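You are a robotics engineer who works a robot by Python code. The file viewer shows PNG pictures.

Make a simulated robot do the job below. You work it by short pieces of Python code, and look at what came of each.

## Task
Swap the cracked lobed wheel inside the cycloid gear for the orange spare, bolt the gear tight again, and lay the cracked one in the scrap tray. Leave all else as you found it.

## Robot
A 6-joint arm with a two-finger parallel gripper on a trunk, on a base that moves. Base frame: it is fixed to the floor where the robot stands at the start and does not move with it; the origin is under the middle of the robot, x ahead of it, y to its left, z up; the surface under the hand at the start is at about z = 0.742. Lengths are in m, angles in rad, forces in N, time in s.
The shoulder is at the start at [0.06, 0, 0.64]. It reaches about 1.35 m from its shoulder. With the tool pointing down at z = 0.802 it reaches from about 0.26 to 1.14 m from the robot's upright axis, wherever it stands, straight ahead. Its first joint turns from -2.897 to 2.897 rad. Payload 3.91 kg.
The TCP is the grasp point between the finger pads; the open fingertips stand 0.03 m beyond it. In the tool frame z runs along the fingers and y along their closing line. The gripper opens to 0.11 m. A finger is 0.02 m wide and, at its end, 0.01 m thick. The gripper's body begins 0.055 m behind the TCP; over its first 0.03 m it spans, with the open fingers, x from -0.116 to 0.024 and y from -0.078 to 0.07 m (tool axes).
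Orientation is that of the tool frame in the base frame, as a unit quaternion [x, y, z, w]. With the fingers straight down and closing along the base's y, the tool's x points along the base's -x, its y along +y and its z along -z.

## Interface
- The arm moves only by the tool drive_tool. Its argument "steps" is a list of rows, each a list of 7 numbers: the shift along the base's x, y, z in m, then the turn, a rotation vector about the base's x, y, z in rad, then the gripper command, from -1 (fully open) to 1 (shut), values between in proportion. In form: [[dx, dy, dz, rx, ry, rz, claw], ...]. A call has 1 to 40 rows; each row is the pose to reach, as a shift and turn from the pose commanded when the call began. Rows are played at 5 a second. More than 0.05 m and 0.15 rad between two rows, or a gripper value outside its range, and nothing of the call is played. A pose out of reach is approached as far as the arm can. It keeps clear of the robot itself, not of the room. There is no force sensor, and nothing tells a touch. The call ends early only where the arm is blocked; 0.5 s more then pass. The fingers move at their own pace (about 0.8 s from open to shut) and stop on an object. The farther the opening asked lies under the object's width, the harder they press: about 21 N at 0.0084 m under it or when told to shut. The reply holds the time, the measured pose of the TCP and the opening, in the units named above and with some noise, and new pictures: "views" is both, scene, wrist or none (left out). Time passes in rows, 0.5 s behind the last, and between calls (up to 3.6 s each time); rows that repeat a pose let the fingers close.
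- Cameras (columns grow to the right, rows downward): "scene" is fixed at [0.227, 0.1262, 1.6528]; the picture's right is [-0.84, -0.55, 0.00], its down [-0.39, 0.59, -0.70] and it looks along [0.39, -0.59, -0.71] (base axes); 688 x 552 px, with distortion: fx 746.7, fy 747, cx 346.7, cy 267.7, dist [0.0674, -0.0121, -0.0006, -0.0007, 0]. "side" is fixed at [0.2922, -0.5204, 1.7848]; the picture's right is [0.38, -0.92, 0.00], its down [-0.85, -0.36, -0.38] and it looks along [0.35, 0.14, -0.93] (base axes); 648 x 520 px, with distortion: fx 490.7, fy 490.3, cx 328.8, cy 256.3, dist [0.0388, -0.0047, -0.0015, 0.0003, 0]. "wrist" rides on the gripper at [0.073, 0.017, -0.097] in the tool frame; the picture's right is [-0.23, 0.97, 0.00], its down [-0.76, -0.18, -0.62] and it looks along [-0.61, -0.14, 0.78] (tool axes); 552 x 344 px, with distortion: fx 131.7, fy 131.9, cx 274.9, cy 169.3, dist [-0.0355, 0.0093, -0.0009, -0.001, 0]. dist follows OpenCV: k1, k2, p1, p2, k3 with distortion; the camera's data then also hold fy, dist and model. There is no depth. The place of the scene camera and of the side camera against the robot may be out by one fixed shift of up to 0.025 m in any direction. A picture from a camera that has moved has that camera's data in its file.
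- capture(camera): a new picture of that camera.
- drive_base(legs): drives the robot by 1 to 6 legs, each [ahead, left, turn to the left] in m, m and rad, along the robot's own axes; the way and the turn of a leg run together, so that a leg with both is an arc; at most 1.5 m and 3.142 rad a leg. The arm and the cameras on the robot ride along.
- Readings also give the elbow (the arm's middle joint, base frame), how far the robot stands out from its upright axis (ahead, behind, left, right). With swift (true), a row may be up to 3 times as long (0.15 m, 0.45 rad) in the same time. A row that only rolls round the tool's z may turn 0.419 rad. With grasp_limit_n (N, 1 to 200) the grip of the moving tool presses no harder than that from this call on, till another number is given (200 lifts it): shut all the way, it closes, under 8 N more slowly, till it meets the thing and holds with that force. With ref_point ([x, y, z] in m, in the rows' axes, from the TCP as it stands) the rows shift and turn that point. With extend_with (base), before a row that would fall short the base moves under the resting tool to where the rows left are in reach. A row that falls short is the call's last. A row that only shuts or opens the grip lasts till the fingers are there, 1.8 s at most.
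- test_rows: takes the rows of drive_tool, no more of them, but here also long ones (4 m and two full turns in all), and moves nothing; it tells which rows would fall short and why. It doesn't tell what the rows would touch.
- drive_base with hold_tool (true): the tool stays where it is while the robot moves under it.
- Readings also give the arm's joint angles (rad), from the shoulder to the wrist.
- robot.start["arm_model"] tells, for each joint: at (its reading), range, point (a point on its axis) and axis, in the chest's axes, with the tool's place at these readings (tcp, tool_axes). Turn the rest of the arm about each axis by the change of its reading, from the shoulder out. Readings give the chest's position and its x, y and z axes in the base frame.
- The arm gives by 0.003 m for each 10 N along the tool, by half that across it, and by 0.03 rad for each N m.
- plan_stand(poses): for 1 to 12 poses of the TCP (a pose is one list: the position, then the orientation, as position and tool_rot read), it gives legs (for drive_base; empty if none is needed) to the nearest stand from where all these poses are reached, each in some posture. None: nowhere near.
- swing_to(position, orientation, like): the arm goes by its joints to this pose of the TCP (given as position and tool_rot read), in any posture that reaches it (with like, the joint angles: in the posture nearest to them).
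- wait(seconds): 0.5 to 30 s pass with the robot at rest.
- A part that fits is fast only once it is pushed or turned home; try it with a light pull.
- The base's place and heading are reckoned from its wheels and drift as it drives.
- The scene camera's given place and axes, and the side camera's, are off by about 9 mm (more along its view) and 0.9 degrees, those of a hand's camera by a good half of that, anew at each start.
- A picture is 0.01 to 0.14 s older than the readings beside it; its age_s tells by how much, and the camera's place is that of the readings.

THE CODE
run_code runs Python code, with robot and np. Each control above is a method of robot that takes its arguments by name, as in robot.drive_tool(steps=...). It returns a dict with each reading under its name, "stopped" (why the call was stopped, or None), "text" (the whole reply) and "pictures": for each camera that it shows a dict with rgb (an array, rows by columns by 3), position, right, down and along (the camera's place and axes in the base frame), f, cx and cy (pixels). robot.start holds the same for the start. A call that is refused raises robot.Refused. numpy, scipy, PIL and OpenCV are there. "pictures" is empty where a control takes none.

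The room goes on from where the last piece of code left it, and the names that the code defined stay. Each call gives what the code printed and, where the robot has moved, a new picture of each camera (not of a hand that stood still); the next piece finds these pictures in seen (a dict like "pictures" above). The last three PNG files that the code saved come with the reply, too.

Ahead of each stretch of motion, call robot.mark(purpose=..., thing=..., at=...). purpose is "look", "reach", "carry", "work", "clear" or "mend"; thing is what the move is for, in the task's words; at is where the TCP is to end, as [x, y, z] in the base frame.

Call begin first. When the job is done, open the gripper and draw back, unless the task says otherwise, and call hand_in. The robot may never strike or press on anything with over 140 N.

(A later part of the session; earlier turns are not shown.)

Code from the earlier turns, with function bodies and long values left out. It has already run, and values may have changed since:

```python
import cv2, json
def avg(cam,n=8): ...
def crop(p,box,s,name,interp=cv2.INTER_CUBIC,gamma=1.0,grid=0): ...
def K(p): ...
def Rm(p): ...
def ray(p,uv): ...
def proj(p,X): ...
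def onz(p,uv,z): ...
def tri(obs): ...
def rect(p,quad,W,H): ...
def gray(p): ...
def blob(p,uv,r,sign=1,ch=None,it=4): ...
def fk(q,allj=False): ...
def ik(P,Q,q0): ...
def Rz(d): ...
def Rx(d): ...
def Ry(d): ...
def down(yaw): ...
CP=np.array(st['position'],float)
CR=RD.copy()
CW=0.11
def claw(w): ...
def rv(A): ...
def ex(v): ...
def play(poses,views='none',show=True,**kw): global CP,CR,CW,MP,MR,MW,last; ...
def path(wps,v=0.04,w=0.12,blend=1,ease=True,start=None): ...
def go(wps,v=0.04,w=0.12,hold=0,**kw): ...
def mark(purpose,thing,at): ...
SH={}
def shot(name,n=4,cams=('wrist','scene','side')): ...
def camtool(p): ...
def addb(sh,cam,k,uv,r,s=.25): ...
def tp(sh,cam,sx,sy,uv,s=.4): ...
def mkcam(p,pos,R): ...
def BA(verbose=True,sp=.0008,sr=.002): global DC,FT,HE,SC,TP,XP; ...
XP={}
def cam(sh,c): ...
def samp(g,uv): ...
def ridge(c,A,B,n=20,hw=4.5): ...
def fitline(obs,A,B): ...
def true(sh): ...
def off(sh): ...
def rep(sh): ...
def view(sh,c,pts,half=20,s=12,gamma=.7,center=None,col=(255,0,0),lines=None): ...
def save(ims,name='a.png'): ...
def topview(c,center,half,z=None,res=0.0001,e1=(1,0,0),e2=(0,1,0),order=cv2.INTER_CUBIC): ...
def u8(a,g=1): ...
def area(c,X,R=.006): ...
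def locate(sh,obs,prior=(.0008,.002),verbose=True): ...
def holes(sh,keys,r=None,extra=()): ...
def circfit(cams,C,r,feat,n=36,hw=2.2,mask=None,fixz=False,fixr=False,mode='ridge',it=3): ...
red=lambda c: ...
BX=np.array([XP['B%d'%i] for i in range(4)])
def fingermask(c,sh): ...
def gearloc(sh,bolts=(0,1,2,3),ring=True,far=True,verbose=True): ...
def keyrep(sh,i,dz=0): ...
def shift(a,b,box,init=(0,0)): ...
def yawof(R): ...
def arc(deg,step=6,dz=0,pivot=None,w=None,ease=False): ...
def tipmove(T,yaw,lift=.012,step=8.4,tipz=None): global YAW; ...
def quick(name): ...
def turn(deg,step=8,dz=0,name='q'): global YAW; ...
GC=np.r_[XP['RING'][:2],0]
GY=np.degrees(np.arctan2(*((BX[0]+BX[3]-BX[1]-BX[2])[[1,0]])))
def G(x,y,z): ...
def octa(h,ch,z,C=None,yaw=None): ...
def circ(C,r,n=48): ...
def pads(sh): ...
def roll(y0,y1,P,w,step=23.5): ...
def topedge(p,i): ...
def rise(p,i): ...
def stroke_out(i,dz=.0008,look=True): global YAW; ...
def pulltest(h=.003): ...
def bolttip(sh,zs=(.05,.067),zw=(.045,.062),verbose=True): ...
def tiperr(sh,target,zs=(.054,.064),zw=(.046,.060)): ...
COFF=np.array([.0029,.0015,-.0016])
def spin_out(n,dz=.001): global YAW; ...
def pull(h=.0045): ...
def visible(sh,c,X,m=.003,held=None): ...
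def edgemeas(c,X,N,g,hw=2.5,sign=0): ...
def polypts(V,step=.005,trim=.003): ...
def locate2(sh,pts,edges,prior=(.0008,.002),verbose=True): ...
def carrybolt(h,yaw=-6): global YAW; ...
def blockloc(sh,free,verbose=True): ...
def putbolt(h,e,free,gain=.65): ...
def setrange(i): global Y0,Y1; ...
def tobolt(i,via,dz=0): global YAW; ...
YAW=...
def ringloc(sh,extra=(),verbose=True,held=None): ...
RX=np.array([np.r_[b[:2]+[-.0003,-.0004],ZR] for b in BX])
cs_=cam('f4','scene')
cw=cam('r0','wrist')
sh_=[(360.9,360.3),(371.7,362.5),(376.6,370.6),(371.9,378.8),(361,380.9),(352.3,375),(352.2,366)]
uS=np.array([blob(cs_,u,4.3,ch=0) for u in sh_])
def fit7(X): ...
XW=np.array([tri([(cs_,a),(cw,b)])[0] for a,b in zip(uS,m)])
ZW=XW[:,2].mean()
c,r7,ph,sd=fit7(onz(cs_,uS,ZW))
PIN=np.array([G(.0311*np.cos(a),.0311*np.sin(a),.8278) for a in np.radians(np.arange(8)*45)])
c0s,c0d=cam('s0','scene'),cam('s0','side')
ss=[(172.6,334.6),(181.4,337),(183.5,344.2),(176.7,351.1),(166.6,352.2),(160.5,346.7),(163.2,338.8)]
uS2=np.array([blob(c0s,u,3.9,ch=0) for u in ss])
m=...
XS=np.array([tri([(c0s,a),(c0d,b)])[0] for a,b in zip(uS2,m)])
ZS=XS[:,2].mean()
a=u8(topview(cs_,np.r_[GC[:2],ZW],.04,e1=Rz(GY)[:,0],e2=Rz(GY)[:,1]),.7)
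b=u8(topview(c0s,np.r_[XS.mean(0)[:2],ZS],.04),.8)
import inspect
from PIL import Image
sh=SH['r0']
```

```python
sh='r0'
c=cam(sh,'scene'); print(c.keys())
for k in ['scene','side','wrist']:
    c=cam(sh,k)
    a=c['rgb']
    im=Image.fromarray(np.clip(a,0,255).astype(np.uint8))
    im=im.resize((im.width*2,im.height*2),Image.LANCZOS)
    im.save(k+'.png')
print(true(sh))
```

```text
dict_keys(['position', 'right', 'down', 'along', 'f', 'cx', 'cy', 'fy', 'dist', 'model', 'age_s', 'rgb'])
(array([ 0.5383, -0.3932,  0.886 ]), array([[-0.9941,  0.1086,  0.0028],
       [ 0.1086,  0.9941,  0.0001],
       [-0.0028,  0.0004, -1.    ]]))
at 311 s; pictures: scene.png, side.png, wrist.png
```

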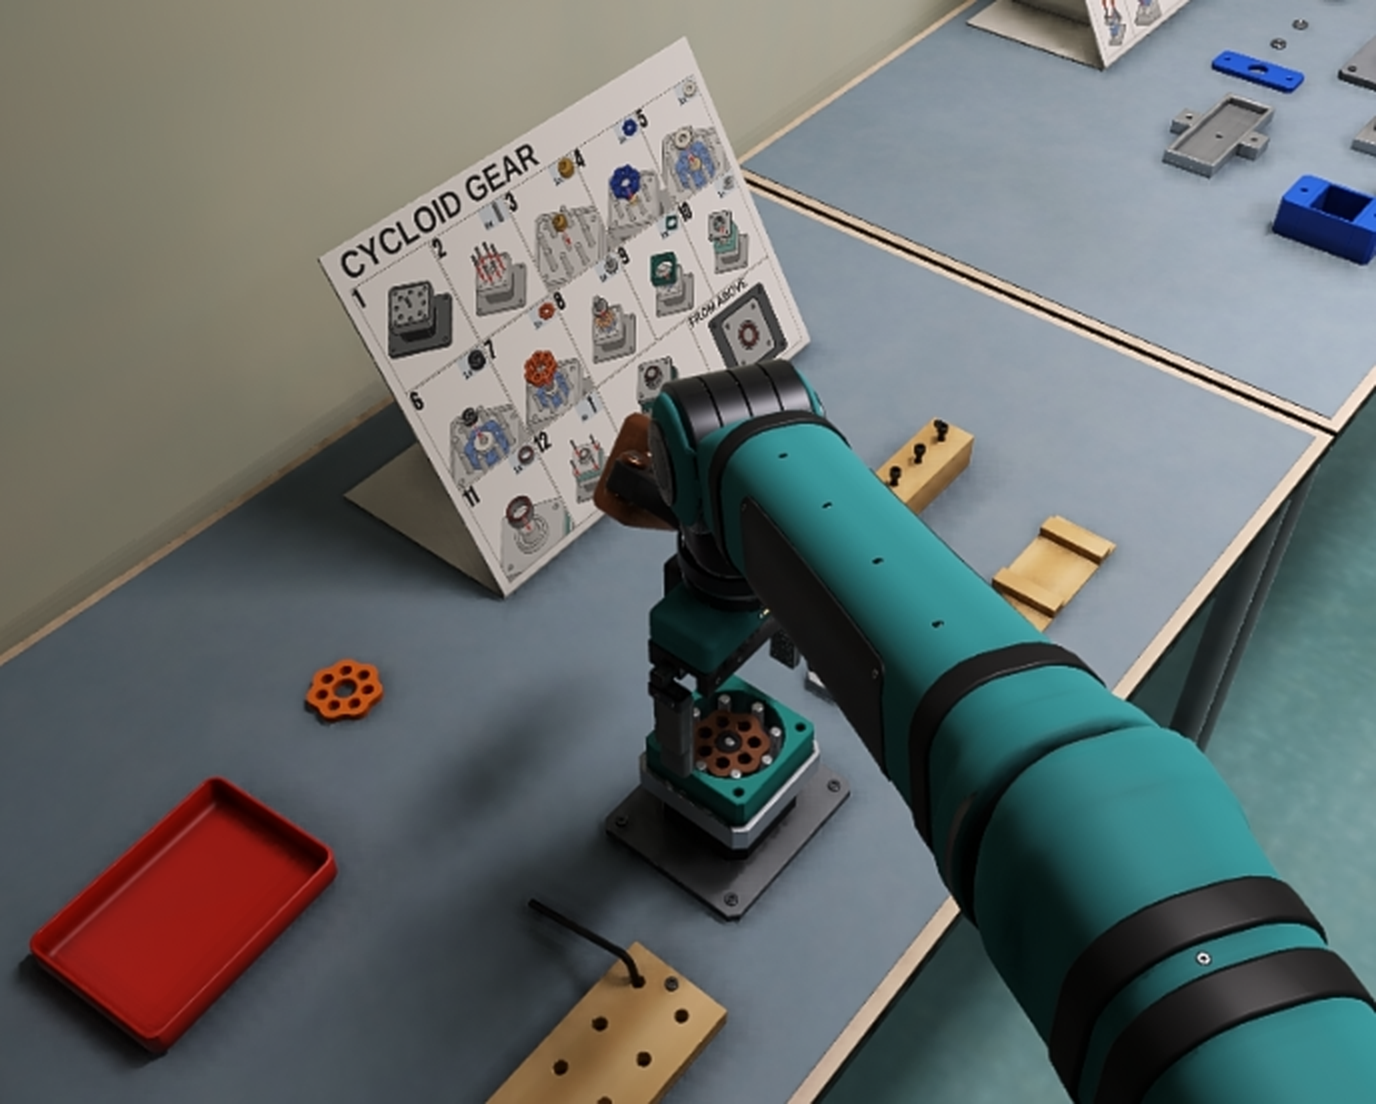

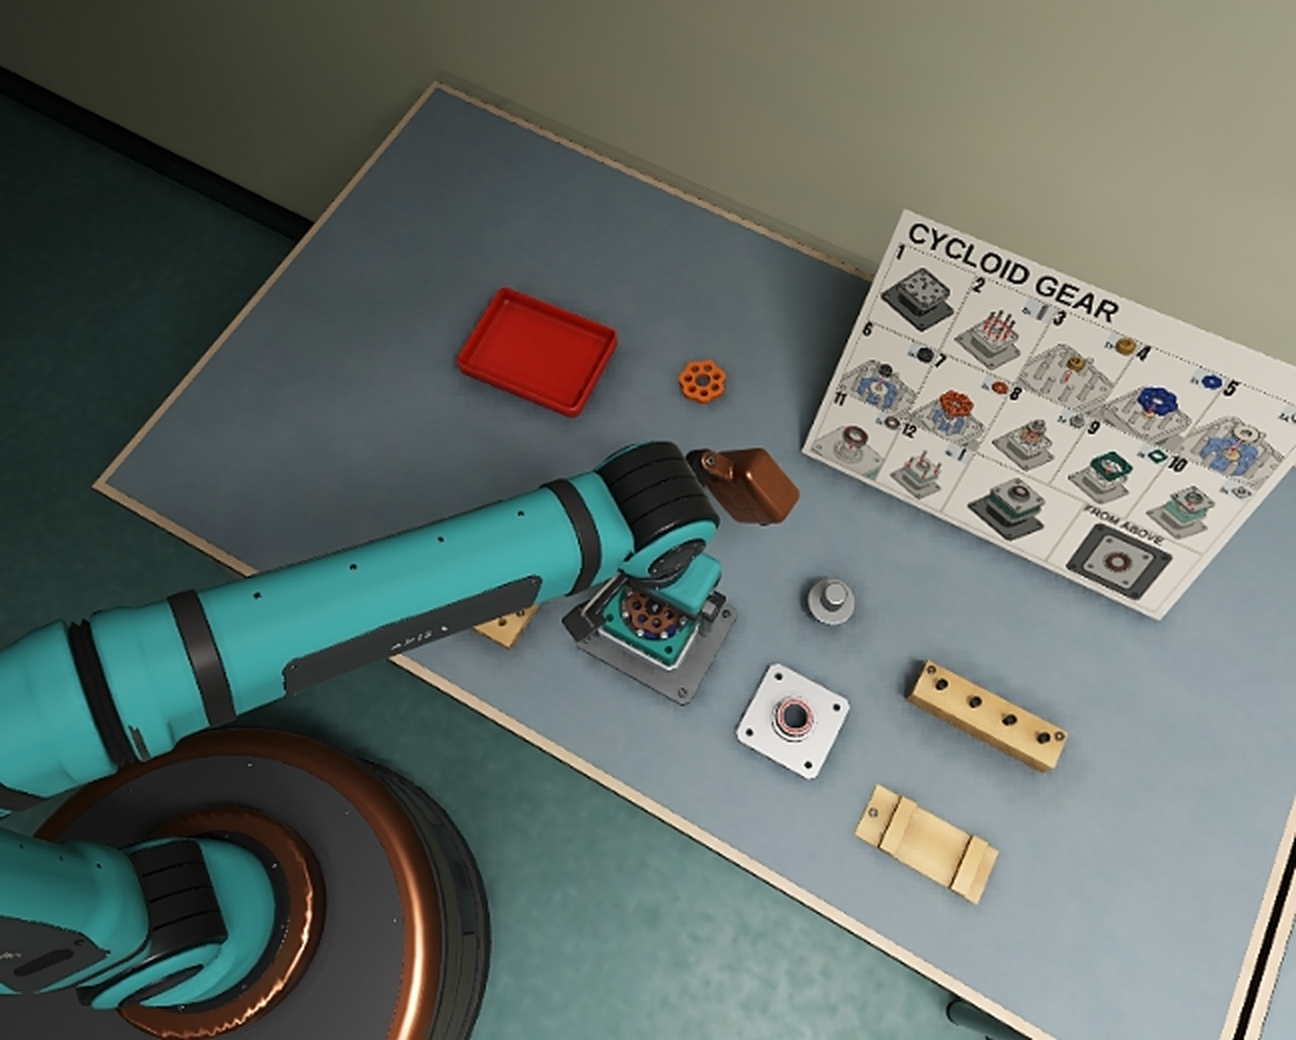

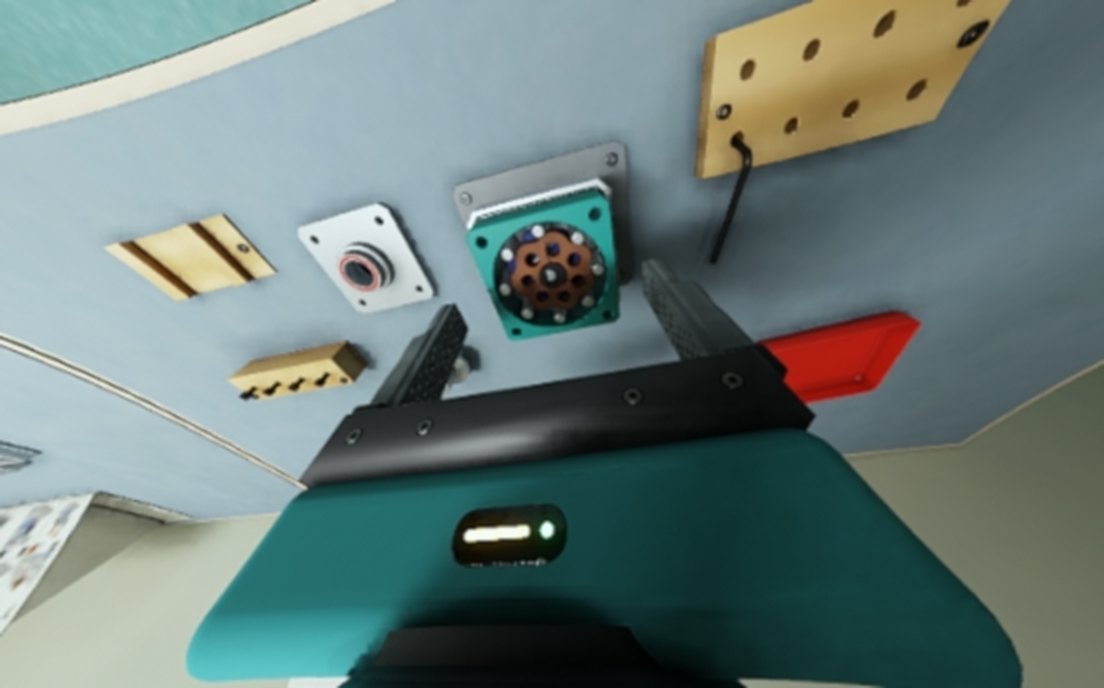

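```python
def sq(h,z,off=(0,0),n=12):
    cs=[(-h,-h),(h,-h),(h,h),(-h,h),(-h,-h)]
    pts=[]
    for a,b in zip(cs[:-1],cs[1:]):
        for t in np.linspace(0,1,n,endpoint=False):
            pts.append(G(a[0]+(b[0]-a[0])*t+off[0],a[1]+(b[1]-a[1])*t+off[1],z))
    return np.array(pts)
print(G(0,0,.8313),G(0.01,0,.8313))
pts=np.vstack([sq(.043,.8313,n=4),sq(.043,.8053,n=4)])
a=view('r0','scene',pts,half=70,s=7,center=G(0,0,.81))
b=view('r0','wrist',pts,half=55,s=9,center=G(0,0,.82))
save([a,b])
```

```text
[ 0.5404 -0.3924  0.8313] [ 0.5504 -0.3935  0.8313]
at 311 s; pictures: a.png
```

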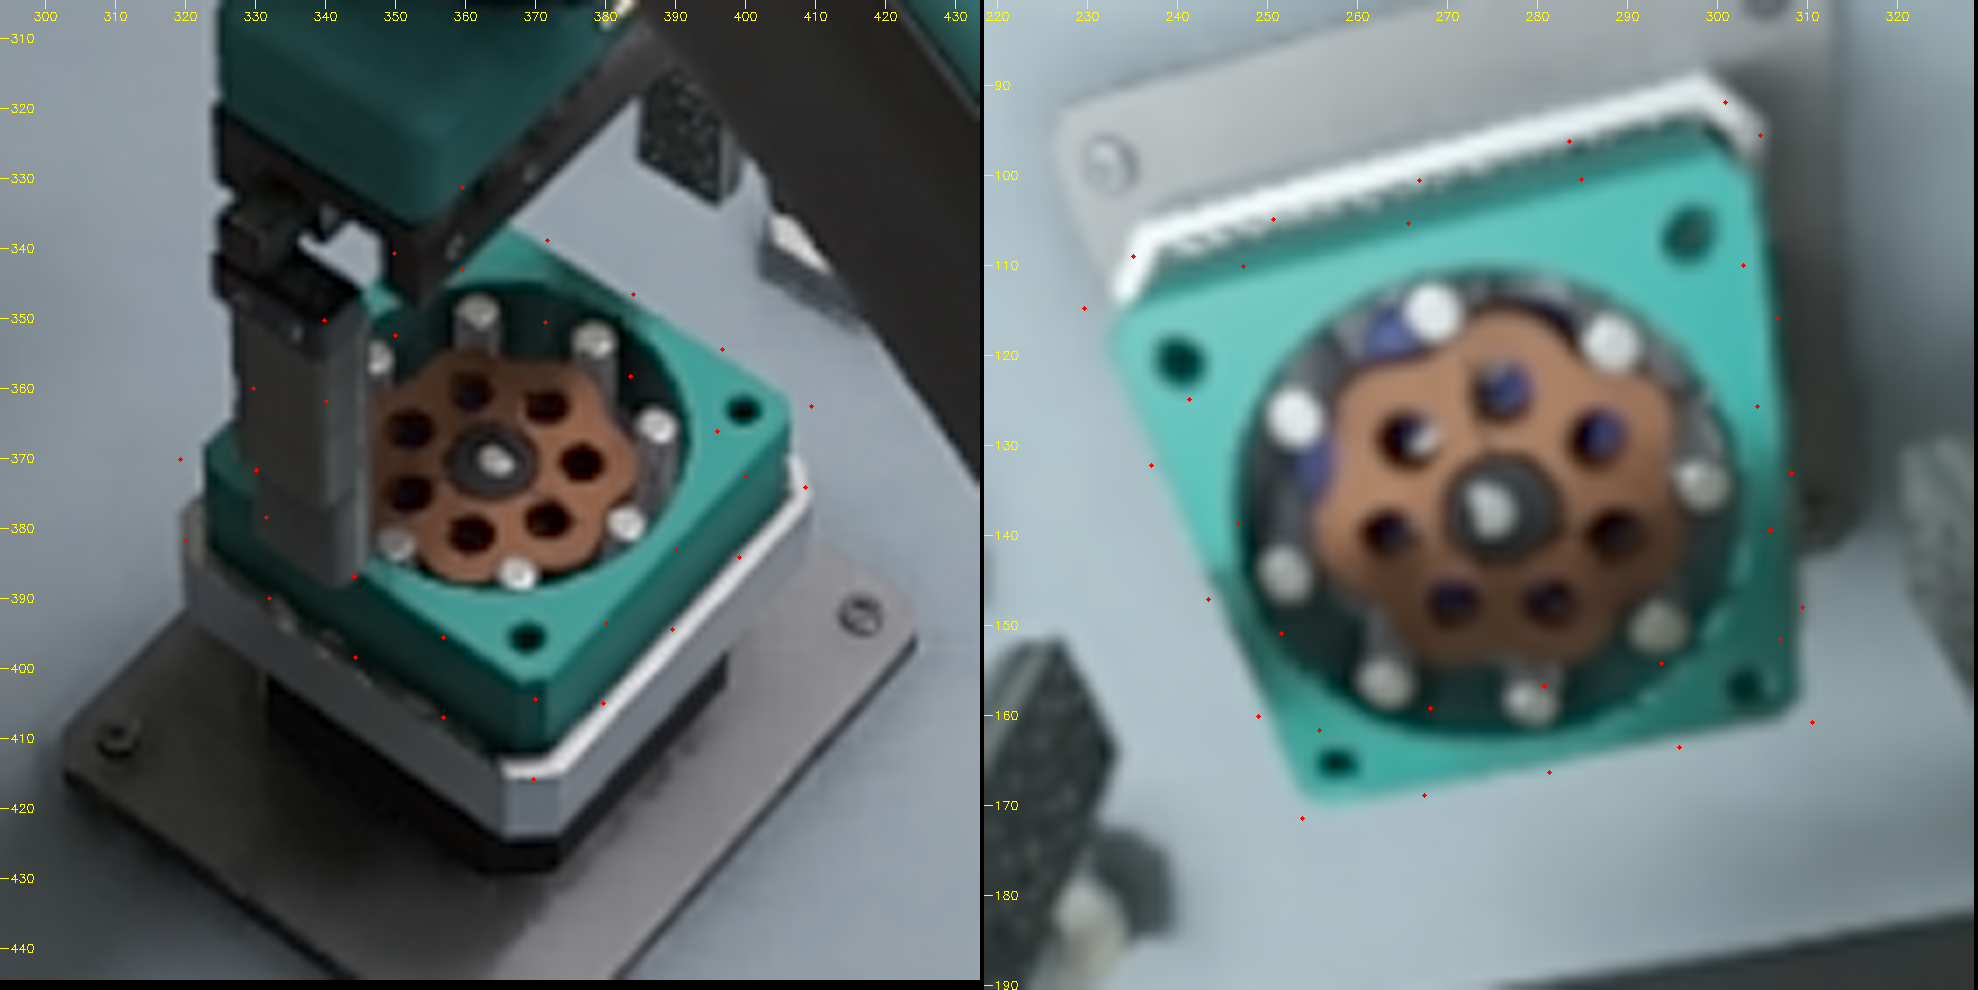

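```python
RC=RX.mean(0)
print(RC)
T=np.array([RC[0],RC[1],0.845])
mark('reach','green ring of the cycloid gear',T)
go([(T+COFF,down(GY),0.100)],v=0.025,hold=1)
shot('r1',3)
print(CP,MP,MW); print(true('r1')[0])
try:
    print(ringloc('r1'))
except Exception as e: print('err',e)
pts=np.vstack([sq(.0423,.8313,n=4)])
a=view('r1','scene',pts,half=70,s=7,center=G(0,0,.81))
b=view('r1','wrist',pts,half=80,s=6,center=G(0,0,.82))
save([a,b])
```

```text
[ 0.5402 -0.3926  0.8313]
t 311.6 pos [ 0.539  -0.3926  0.8457] err mm [-4.1 -1.5  2.3] rot mrad [ 2. -2.  0.] w 0.1004 q [0.688, 0.082, 0.0, 1.895, 0.003, 1.161, -0.581]
[ 0.5431 -0.3911  0.8434] [ 0.539  -0.3926  0.8457] 0.1004
[ 0.5397 -0.3928  0.8461]
locate [-1.8 -0.1 -0.5 -0.5  0.7 -2. ] n 9 [] rms 0.64
[0, 1, 2, 3, 'P1', 'P2', 'P3', 'P4', 'P5']
None
at 312 s; pictures: scene, wrist, side, a.png
```

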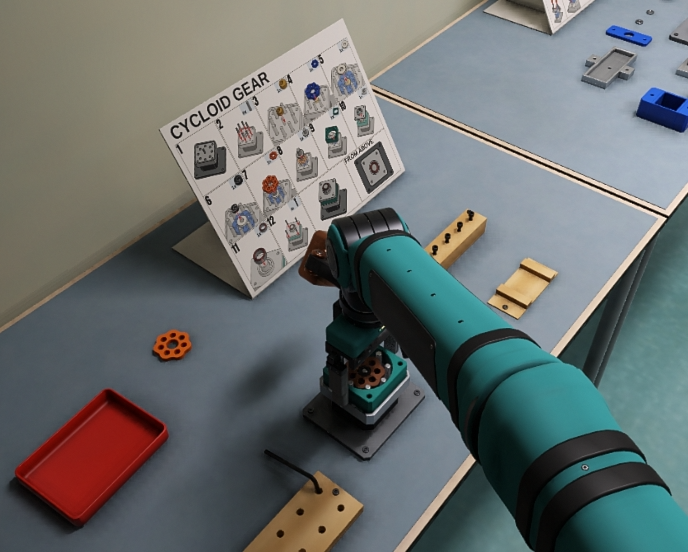

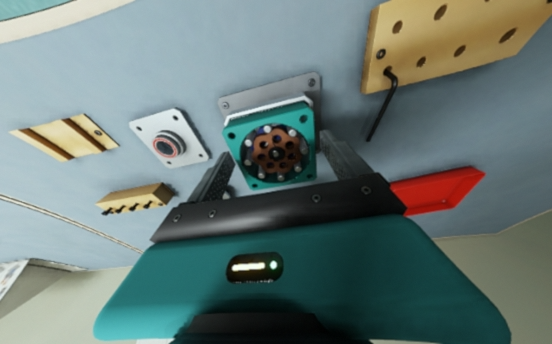

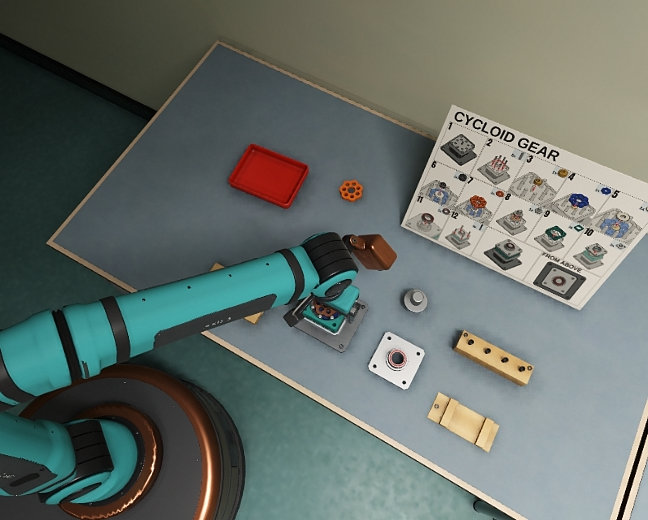

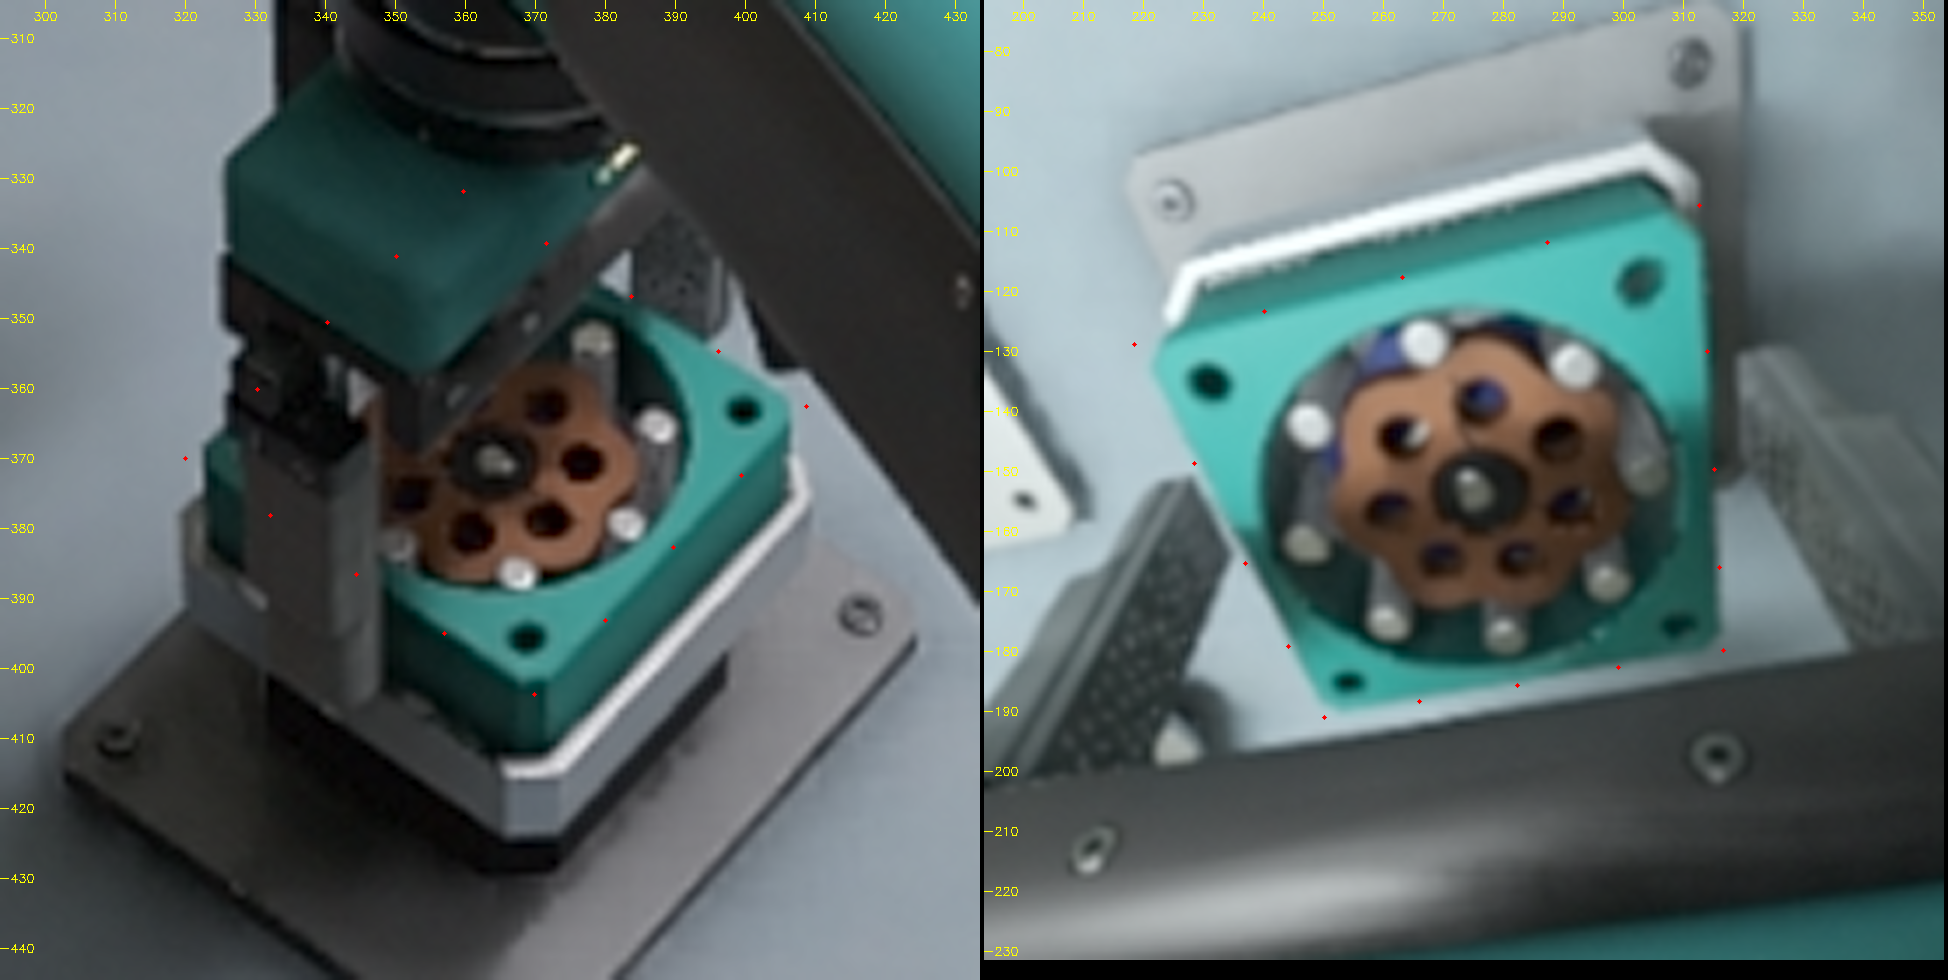

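```python
print(true('r1')[0])
play([(CP,CR,0.066)])
shot('r2',3)
RINGPICK=CP.copy()
print(MW)
mark('carry','green ring of the cycloid gear',CP+np.array([0,0,.045]))
go([(CP+np.array([0,0,.008]),CR,0.066,0.008),(CP+np.array([0,0,.045]),CR,0.066,0.02)],hold=0)
shot('r3',3)
a=view('r3','scene',pts,half=70,s=7,center=G(0,0,.83))
b=view('r3','wrist',pts,half=80,s=6,center=G(0,0,.84))
save([a,b])
```

```text
[ 0.5378 -0.3929  0.8456]
t 312.2 pos [ 0.5393 -0.3922  0.8454] err mm [-3.8 -1.1  2. ] rot mrad [-0. -2.  2.] w 0.0838 q [0.688, 0.084, 0.0, 1.895, 0.003, 1.161, -0.581]
0.0838
t 313.6 pos [ 0.5394 -0.3925  0.8897] err mm [-3.7 -1.4  1.3] rot mrad [ 6. -0.  4.] w 0.0838 q [0.686, 0.061, 0.0, 1.834, 0.003, 1.244, -0.579]
at 314 s; pictures: scene, wrist, side, a.png
```

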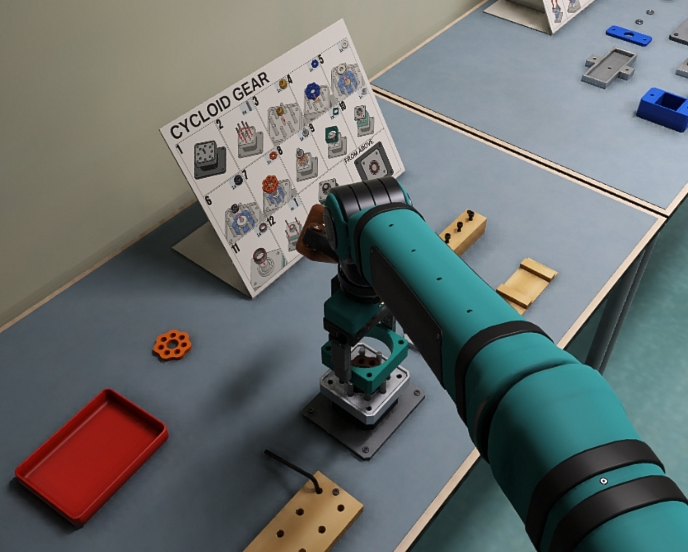

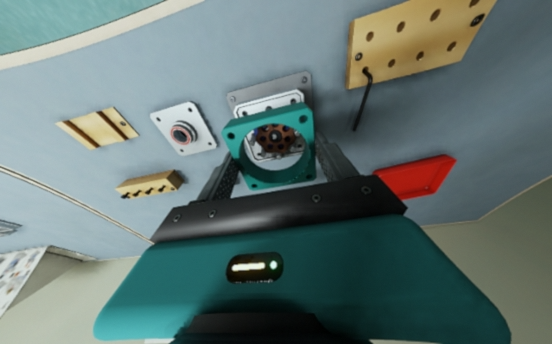

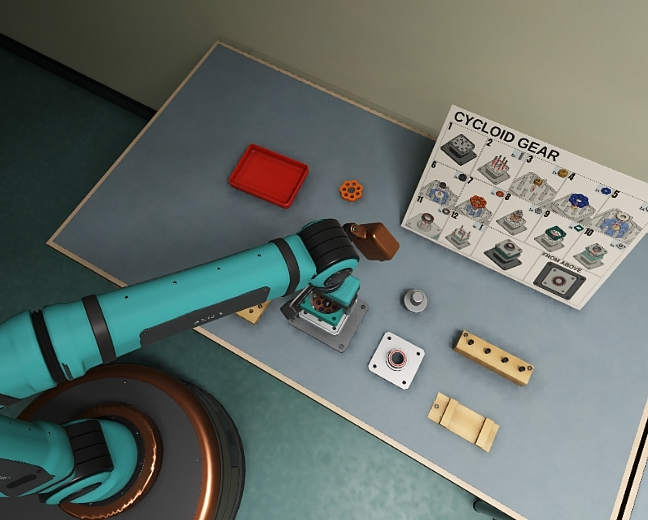

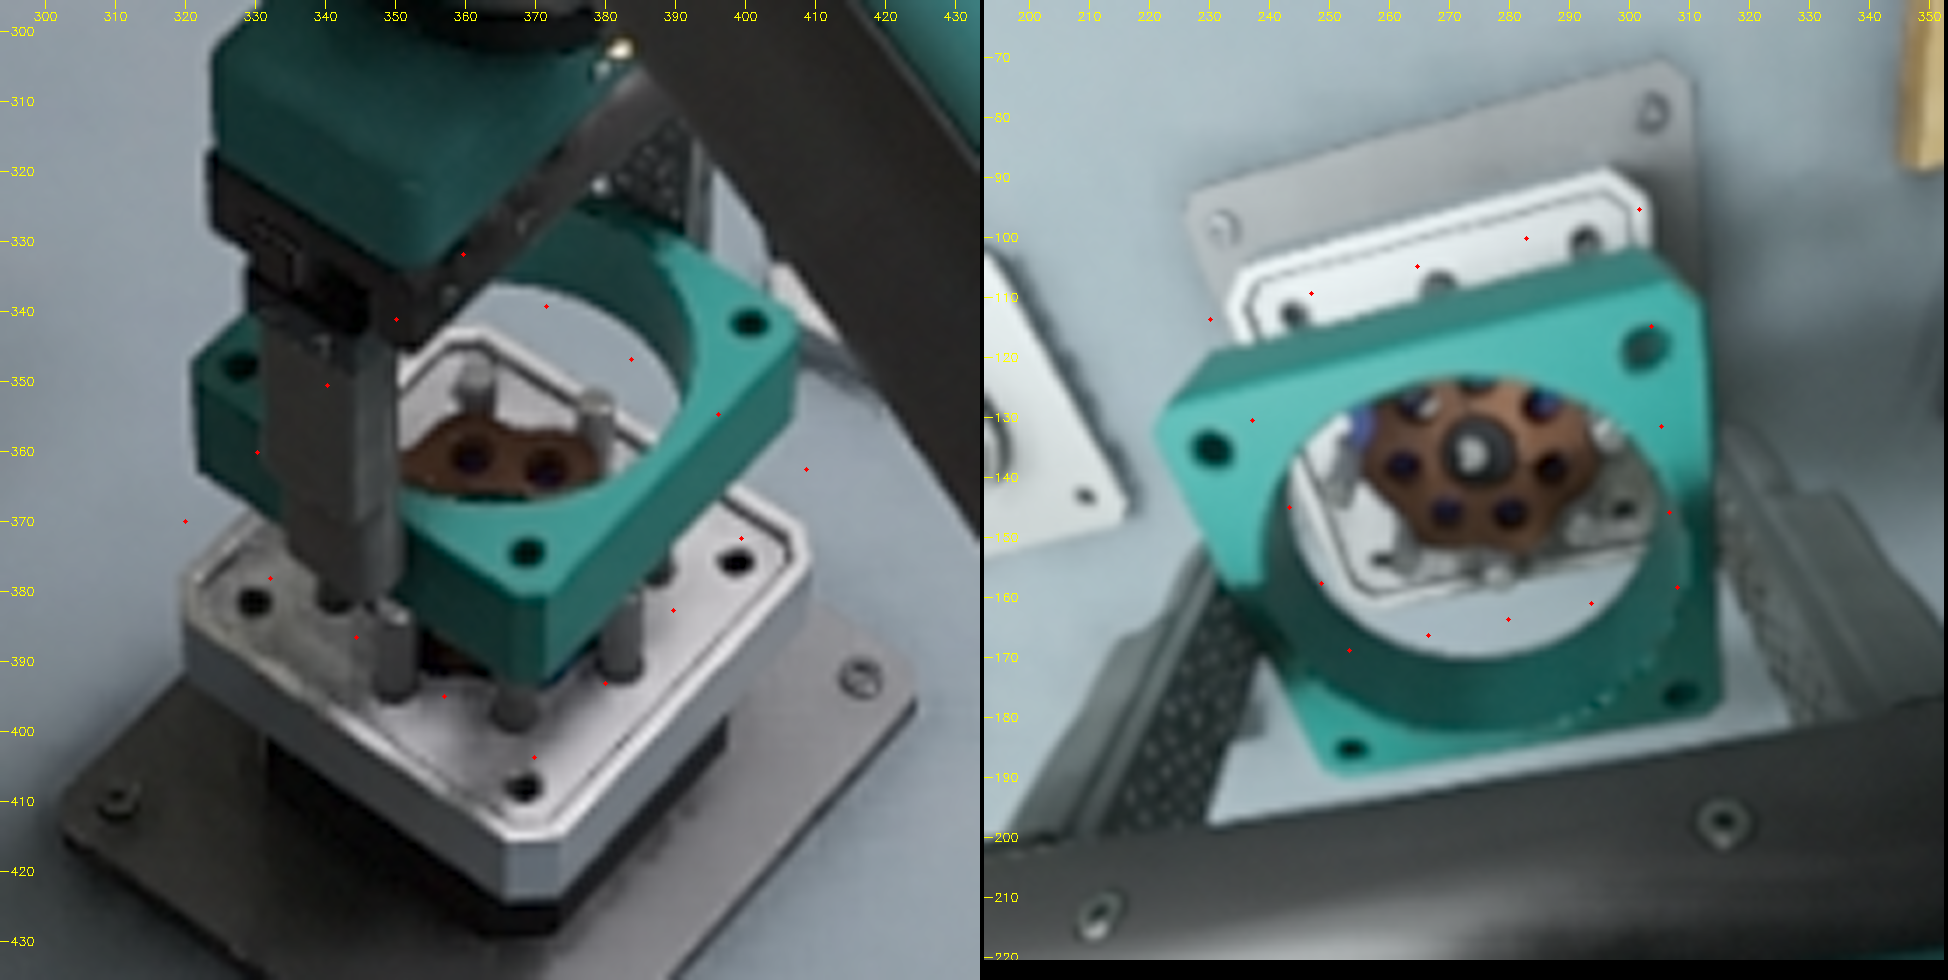

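```python
c=cam('r3','scene')
for uv,i in [((330,381.5),3),((368.5,408),2),((398.7,376),1)]:
    b=blob(c,uv,2.5,-1)
    b=np.array(b[:2]) if len(np.ravel(b))>2 else np.array(b)
    zs=np.arange(.795,.82,.0002)
    d=[np.linalg.norm(onz(c,b,z)[:2]-BX[i][:2]) for z in zs]
    k=np.argmin(d); print(i,b,zs[k],d[k],onz(c,b,zs[k])-BX[i])
dz=0.0443
def ringpts(zt,h,off=(0,0)):
    out=[]
    hw=.0419; ch=.0035
    for sx in(-1,1):
        for sy in (-1,1):
            for z in (zt,zt-h):
                out.append(G(sx*hw+off[0],sy*(hw-ch)+off[1],z)); out.append(G(sx*(hw-ch)+off[0],sy*hw+off[1],z))
    return np.array(out)
a=view('r3','scene',ringpts(.8313+dz,.0265),half=50,s=10,center=G(0,0,.86))
b=view('r3','wrist',ringpts(.8313+dz,.0265),half=55,s=9,center=G(0,0,.87))
save([a,b])
```

```text
Traceback (most recent call last):
  File "code89", line 6, in <module>
    d=[np.linalg.norm(onz(c,b,z)[:2]-BX[i][:2]) for z in zs]
                      ~~~~~~~~~~~~~~^~~~~~~~~~
ValueError: operands could not be broadcast together with shapes (1,3) (2,)
at 314 s; pictures: none, as the robot has not moved
```

```python
def oz(c,uv,z): return np.ravel(onz(c,np.ravel(uv)[:2],z))
c=cam('r3','scene')
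print(blob(c,(330,381.5),2.5,-1))
for uv,i in [((330,381.5),3),((368.5,408),2),((398.7,376),1)]:
    b=np.ravel(blob(c,uv,2.5,-1))[:2]
    zs=np.arange(.795,.82,.0002)
    d=[np.linalg.norm(oz(c,b,z)[:2]-BX[i][:2]) for z in zs]
    k=np.argmin(d); print(i,b,zs[k],d[k],oz(c,b,zs[k])-BX[i])
dz=0.0443
def ringpts(zt,h,off=(0,0)):
    out=[]
    hw=.0419; ch=.0035
    for sx in(-1,1):
        for sy in (-1,1):
            for z in (zt,zt-h):
                out.append(G(sx*hw+off[0],sy*(hw-ch)+off[1],z)); out.append(G(sx*(hw-ch)+off[0],sy*hw+off[1],z))
    return np.array(out)
a=view('r3','scene',ringpts(.8313+dz,.0265),half=50,s=10,center=G(0,0,.86))
b=view('r3','wrist',ringpts(.8313+dz,.0265),half=55,s=9,center=G(0,0,.87))
save([a,b])
```

```text
[329.9598 381.7838]
3 [329.9598 381.7838] 0.8031999999999991 0.00047523805888727565 [-0.0004 -0.0003 -0.0371]
2 [368.4505 407.2258] 0.8053999999999989 0.0001744548988275482 [-0.0001 -0.0001 -0.0349]
1 [398.6555 375.9887] 0.8031999999999991 7.099587688523034e-05 [ 0.      0.0001 -0.0372]
at 314 s; pictures: a.png
```

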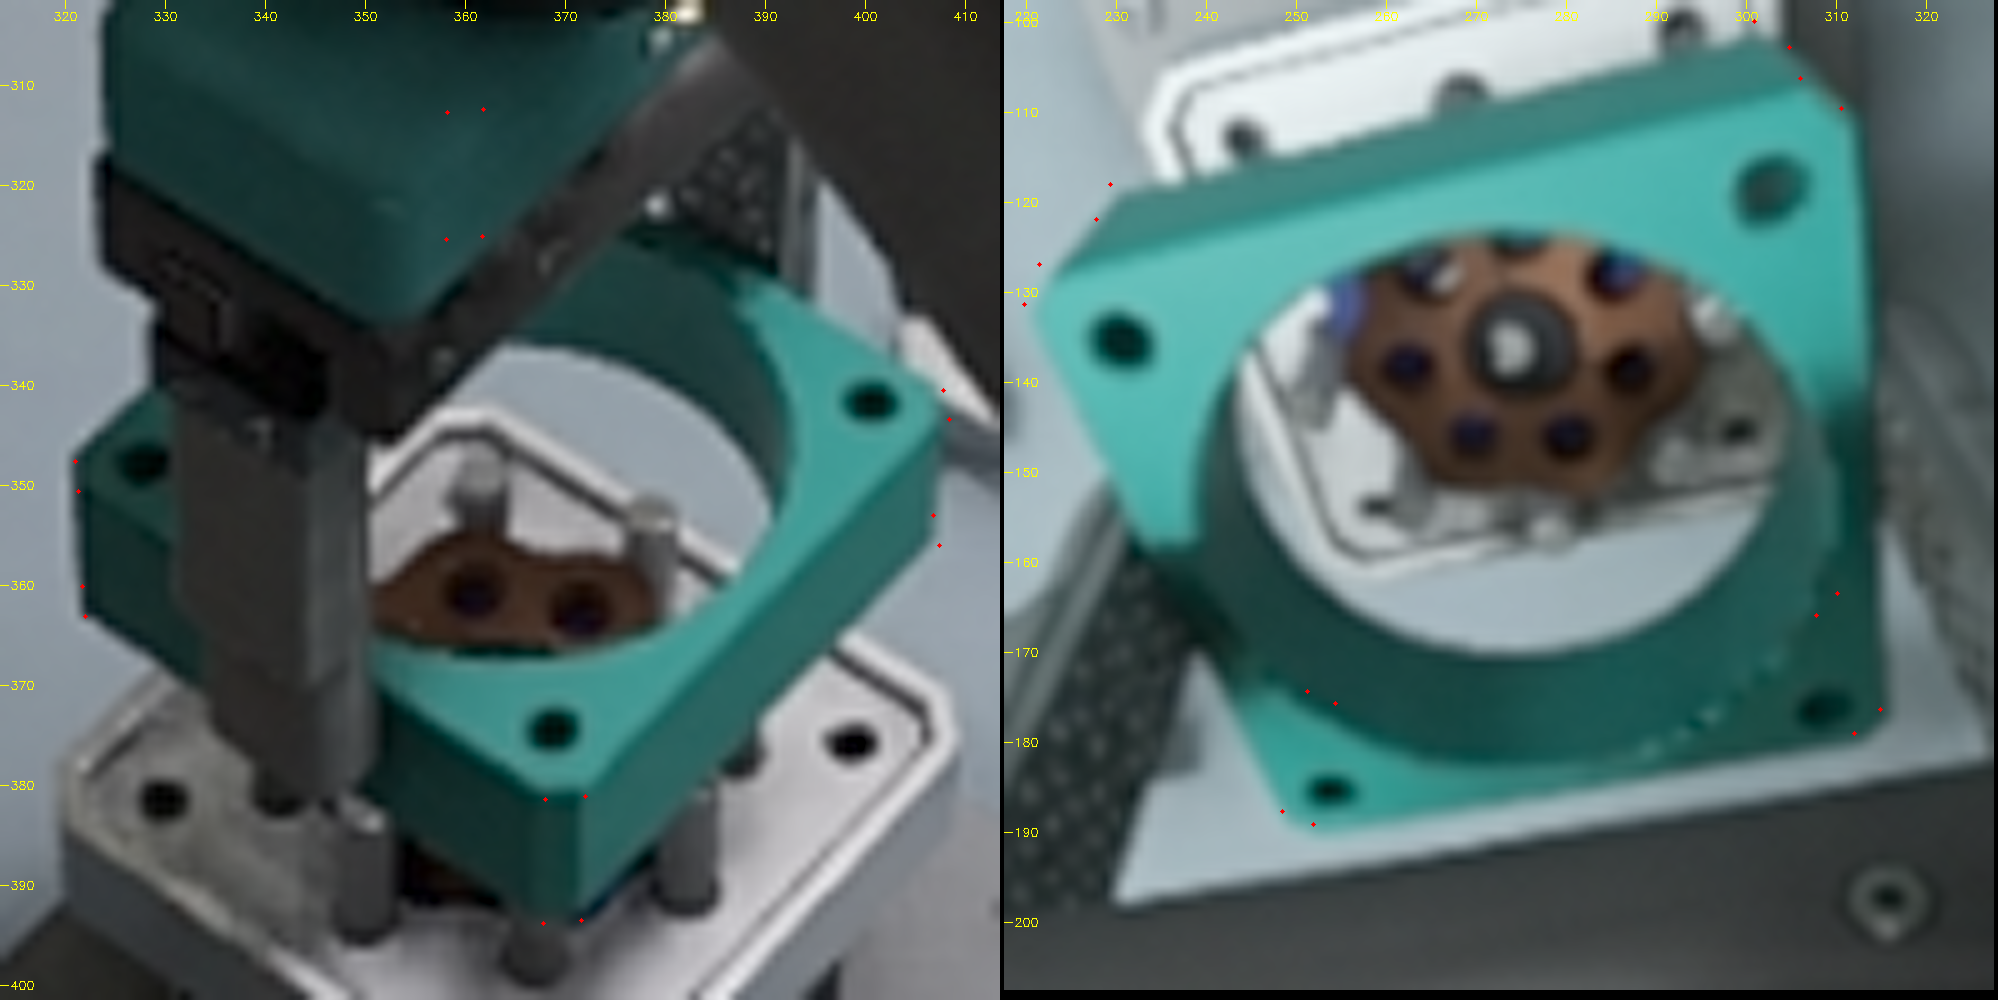

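```python
ZB=0.8037
T=np.array([0.685,-0.41,0.7843])
mark('carry','green ring of the cycloid gear',T)
z0=CP[2]
go([(np.array([0.655,-0.406,z0+.002]),CR,0.066,0.04),(np.array([0.688,-0.4085,0.84]),CR,0.066,0.04),(T+COFF+np.array([0,0,.012]),CR,0.066,0.03),(T+COFF+np.array([0,0,0.0005]),CR,0.066,0.008)],hold=0)
shot('r4',3)
print(true('r4')[0])
cc=np.array([.685,-.41,.76])
a=view('r4','scene',[cc],half=60,s=8,center=cc)
b=view('r4','wrist',[cc],half=80,s=6,center=cc)
save([a,b])
```

```text
t 315.8 pos [ 0.685  -0.4097  0.7859] err mm [-2.9 -1.2  2.7] rot mrad [ 4. -0.  4.] w 0.0838 q [0.581, 0.318, 0.0, 1.7, 0.003, 1.121, -0.475]
[ 0.6841 -0.409   0.7845]
at 316 s; pictures: scene, wrist, side, a.png
```

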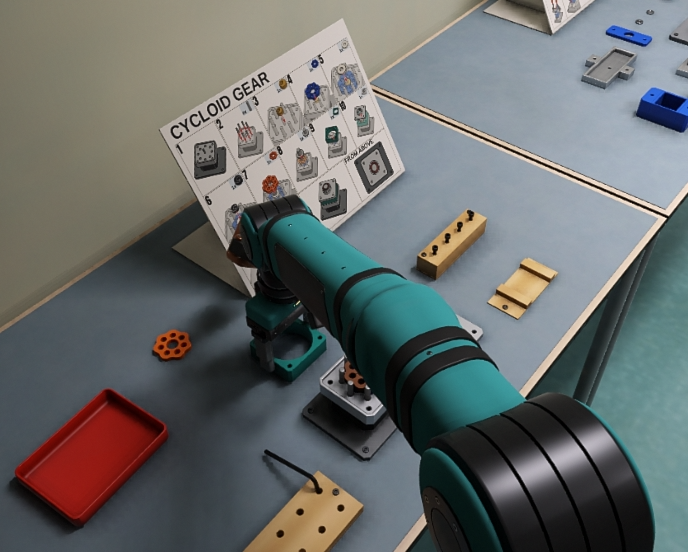

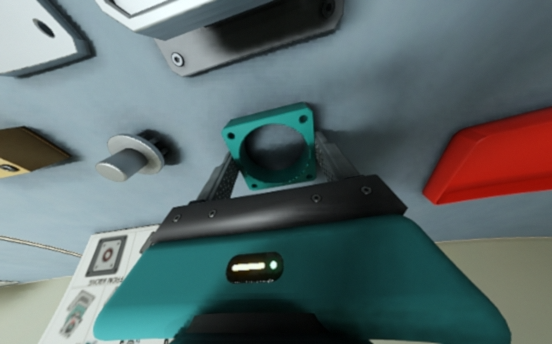

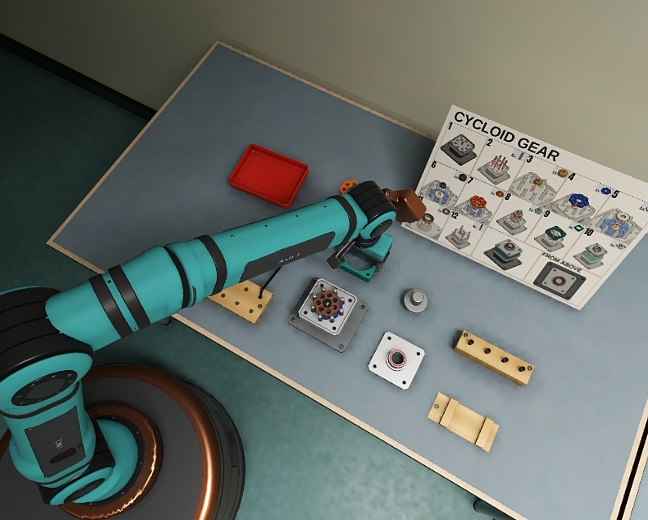

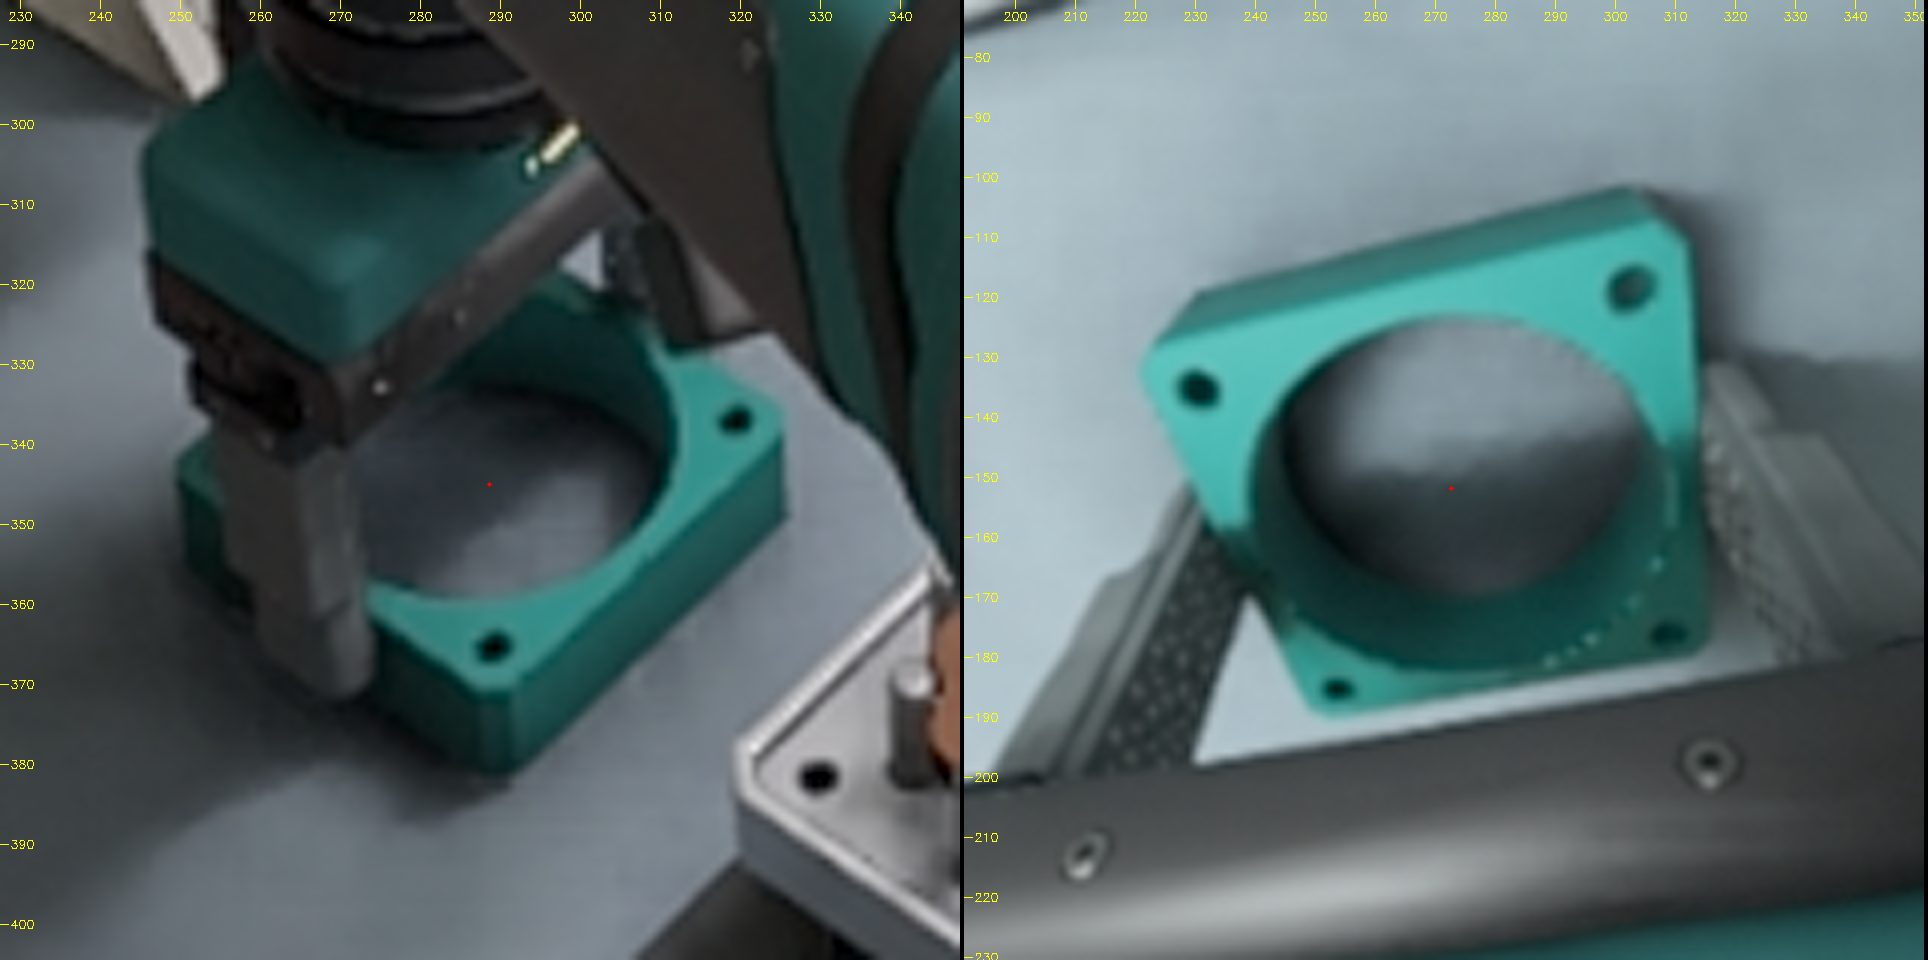

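```python
RINGPARK=CP.copy()
mark('clear','green ring of the cycloid gear',CP+np.array([0,0,.04]))
play([(CP,CR,0.100)],show=False)
WY=GY+90
T=G(0,0.0147,0.872)
mark('reach','cracked lobed wheel',G(0,0.0147,0.847))
P0_=CP.copy()
go([(P0_+np.array([0,0,.035]),down(GY),0.100,0.03),
    (P0_+np.array([-.02,0.005,.09]),down(GY+20),0.090,0.04),
    (T+COFF+np.array([0.02,0,.012]),down(WY-8),0.068,0.04),
    (T+COFF,down(WY),0.066,0.02)],w=0.14,hold=1)
YAW=WY
shot('w0',5)
print(true('w0')[0],T)
a=view('w0','scene',list(PIN),half=60,s=8,center=G(0,0,.82))
b=view('w0','wrist',list(PIN),half=55,s=9,center=G(0,0,.82))
save([a,b])
```

```text
t 320.1 pos [ 0.5445 -0.3781  0.871 ] err mm [-0.4 -1.8  0.6] rot mrad [ 6.  3. -0.] w 0.0658 q [0.665, 0.061, 0.0, 1.871, 0.003, 1.211, -2.128]
[ 0.542  -0.3784  0.8713] [ 0.542  -0.3778  0.872 ]
at 320 s; pictures: scene, wrist, side, a.png
```

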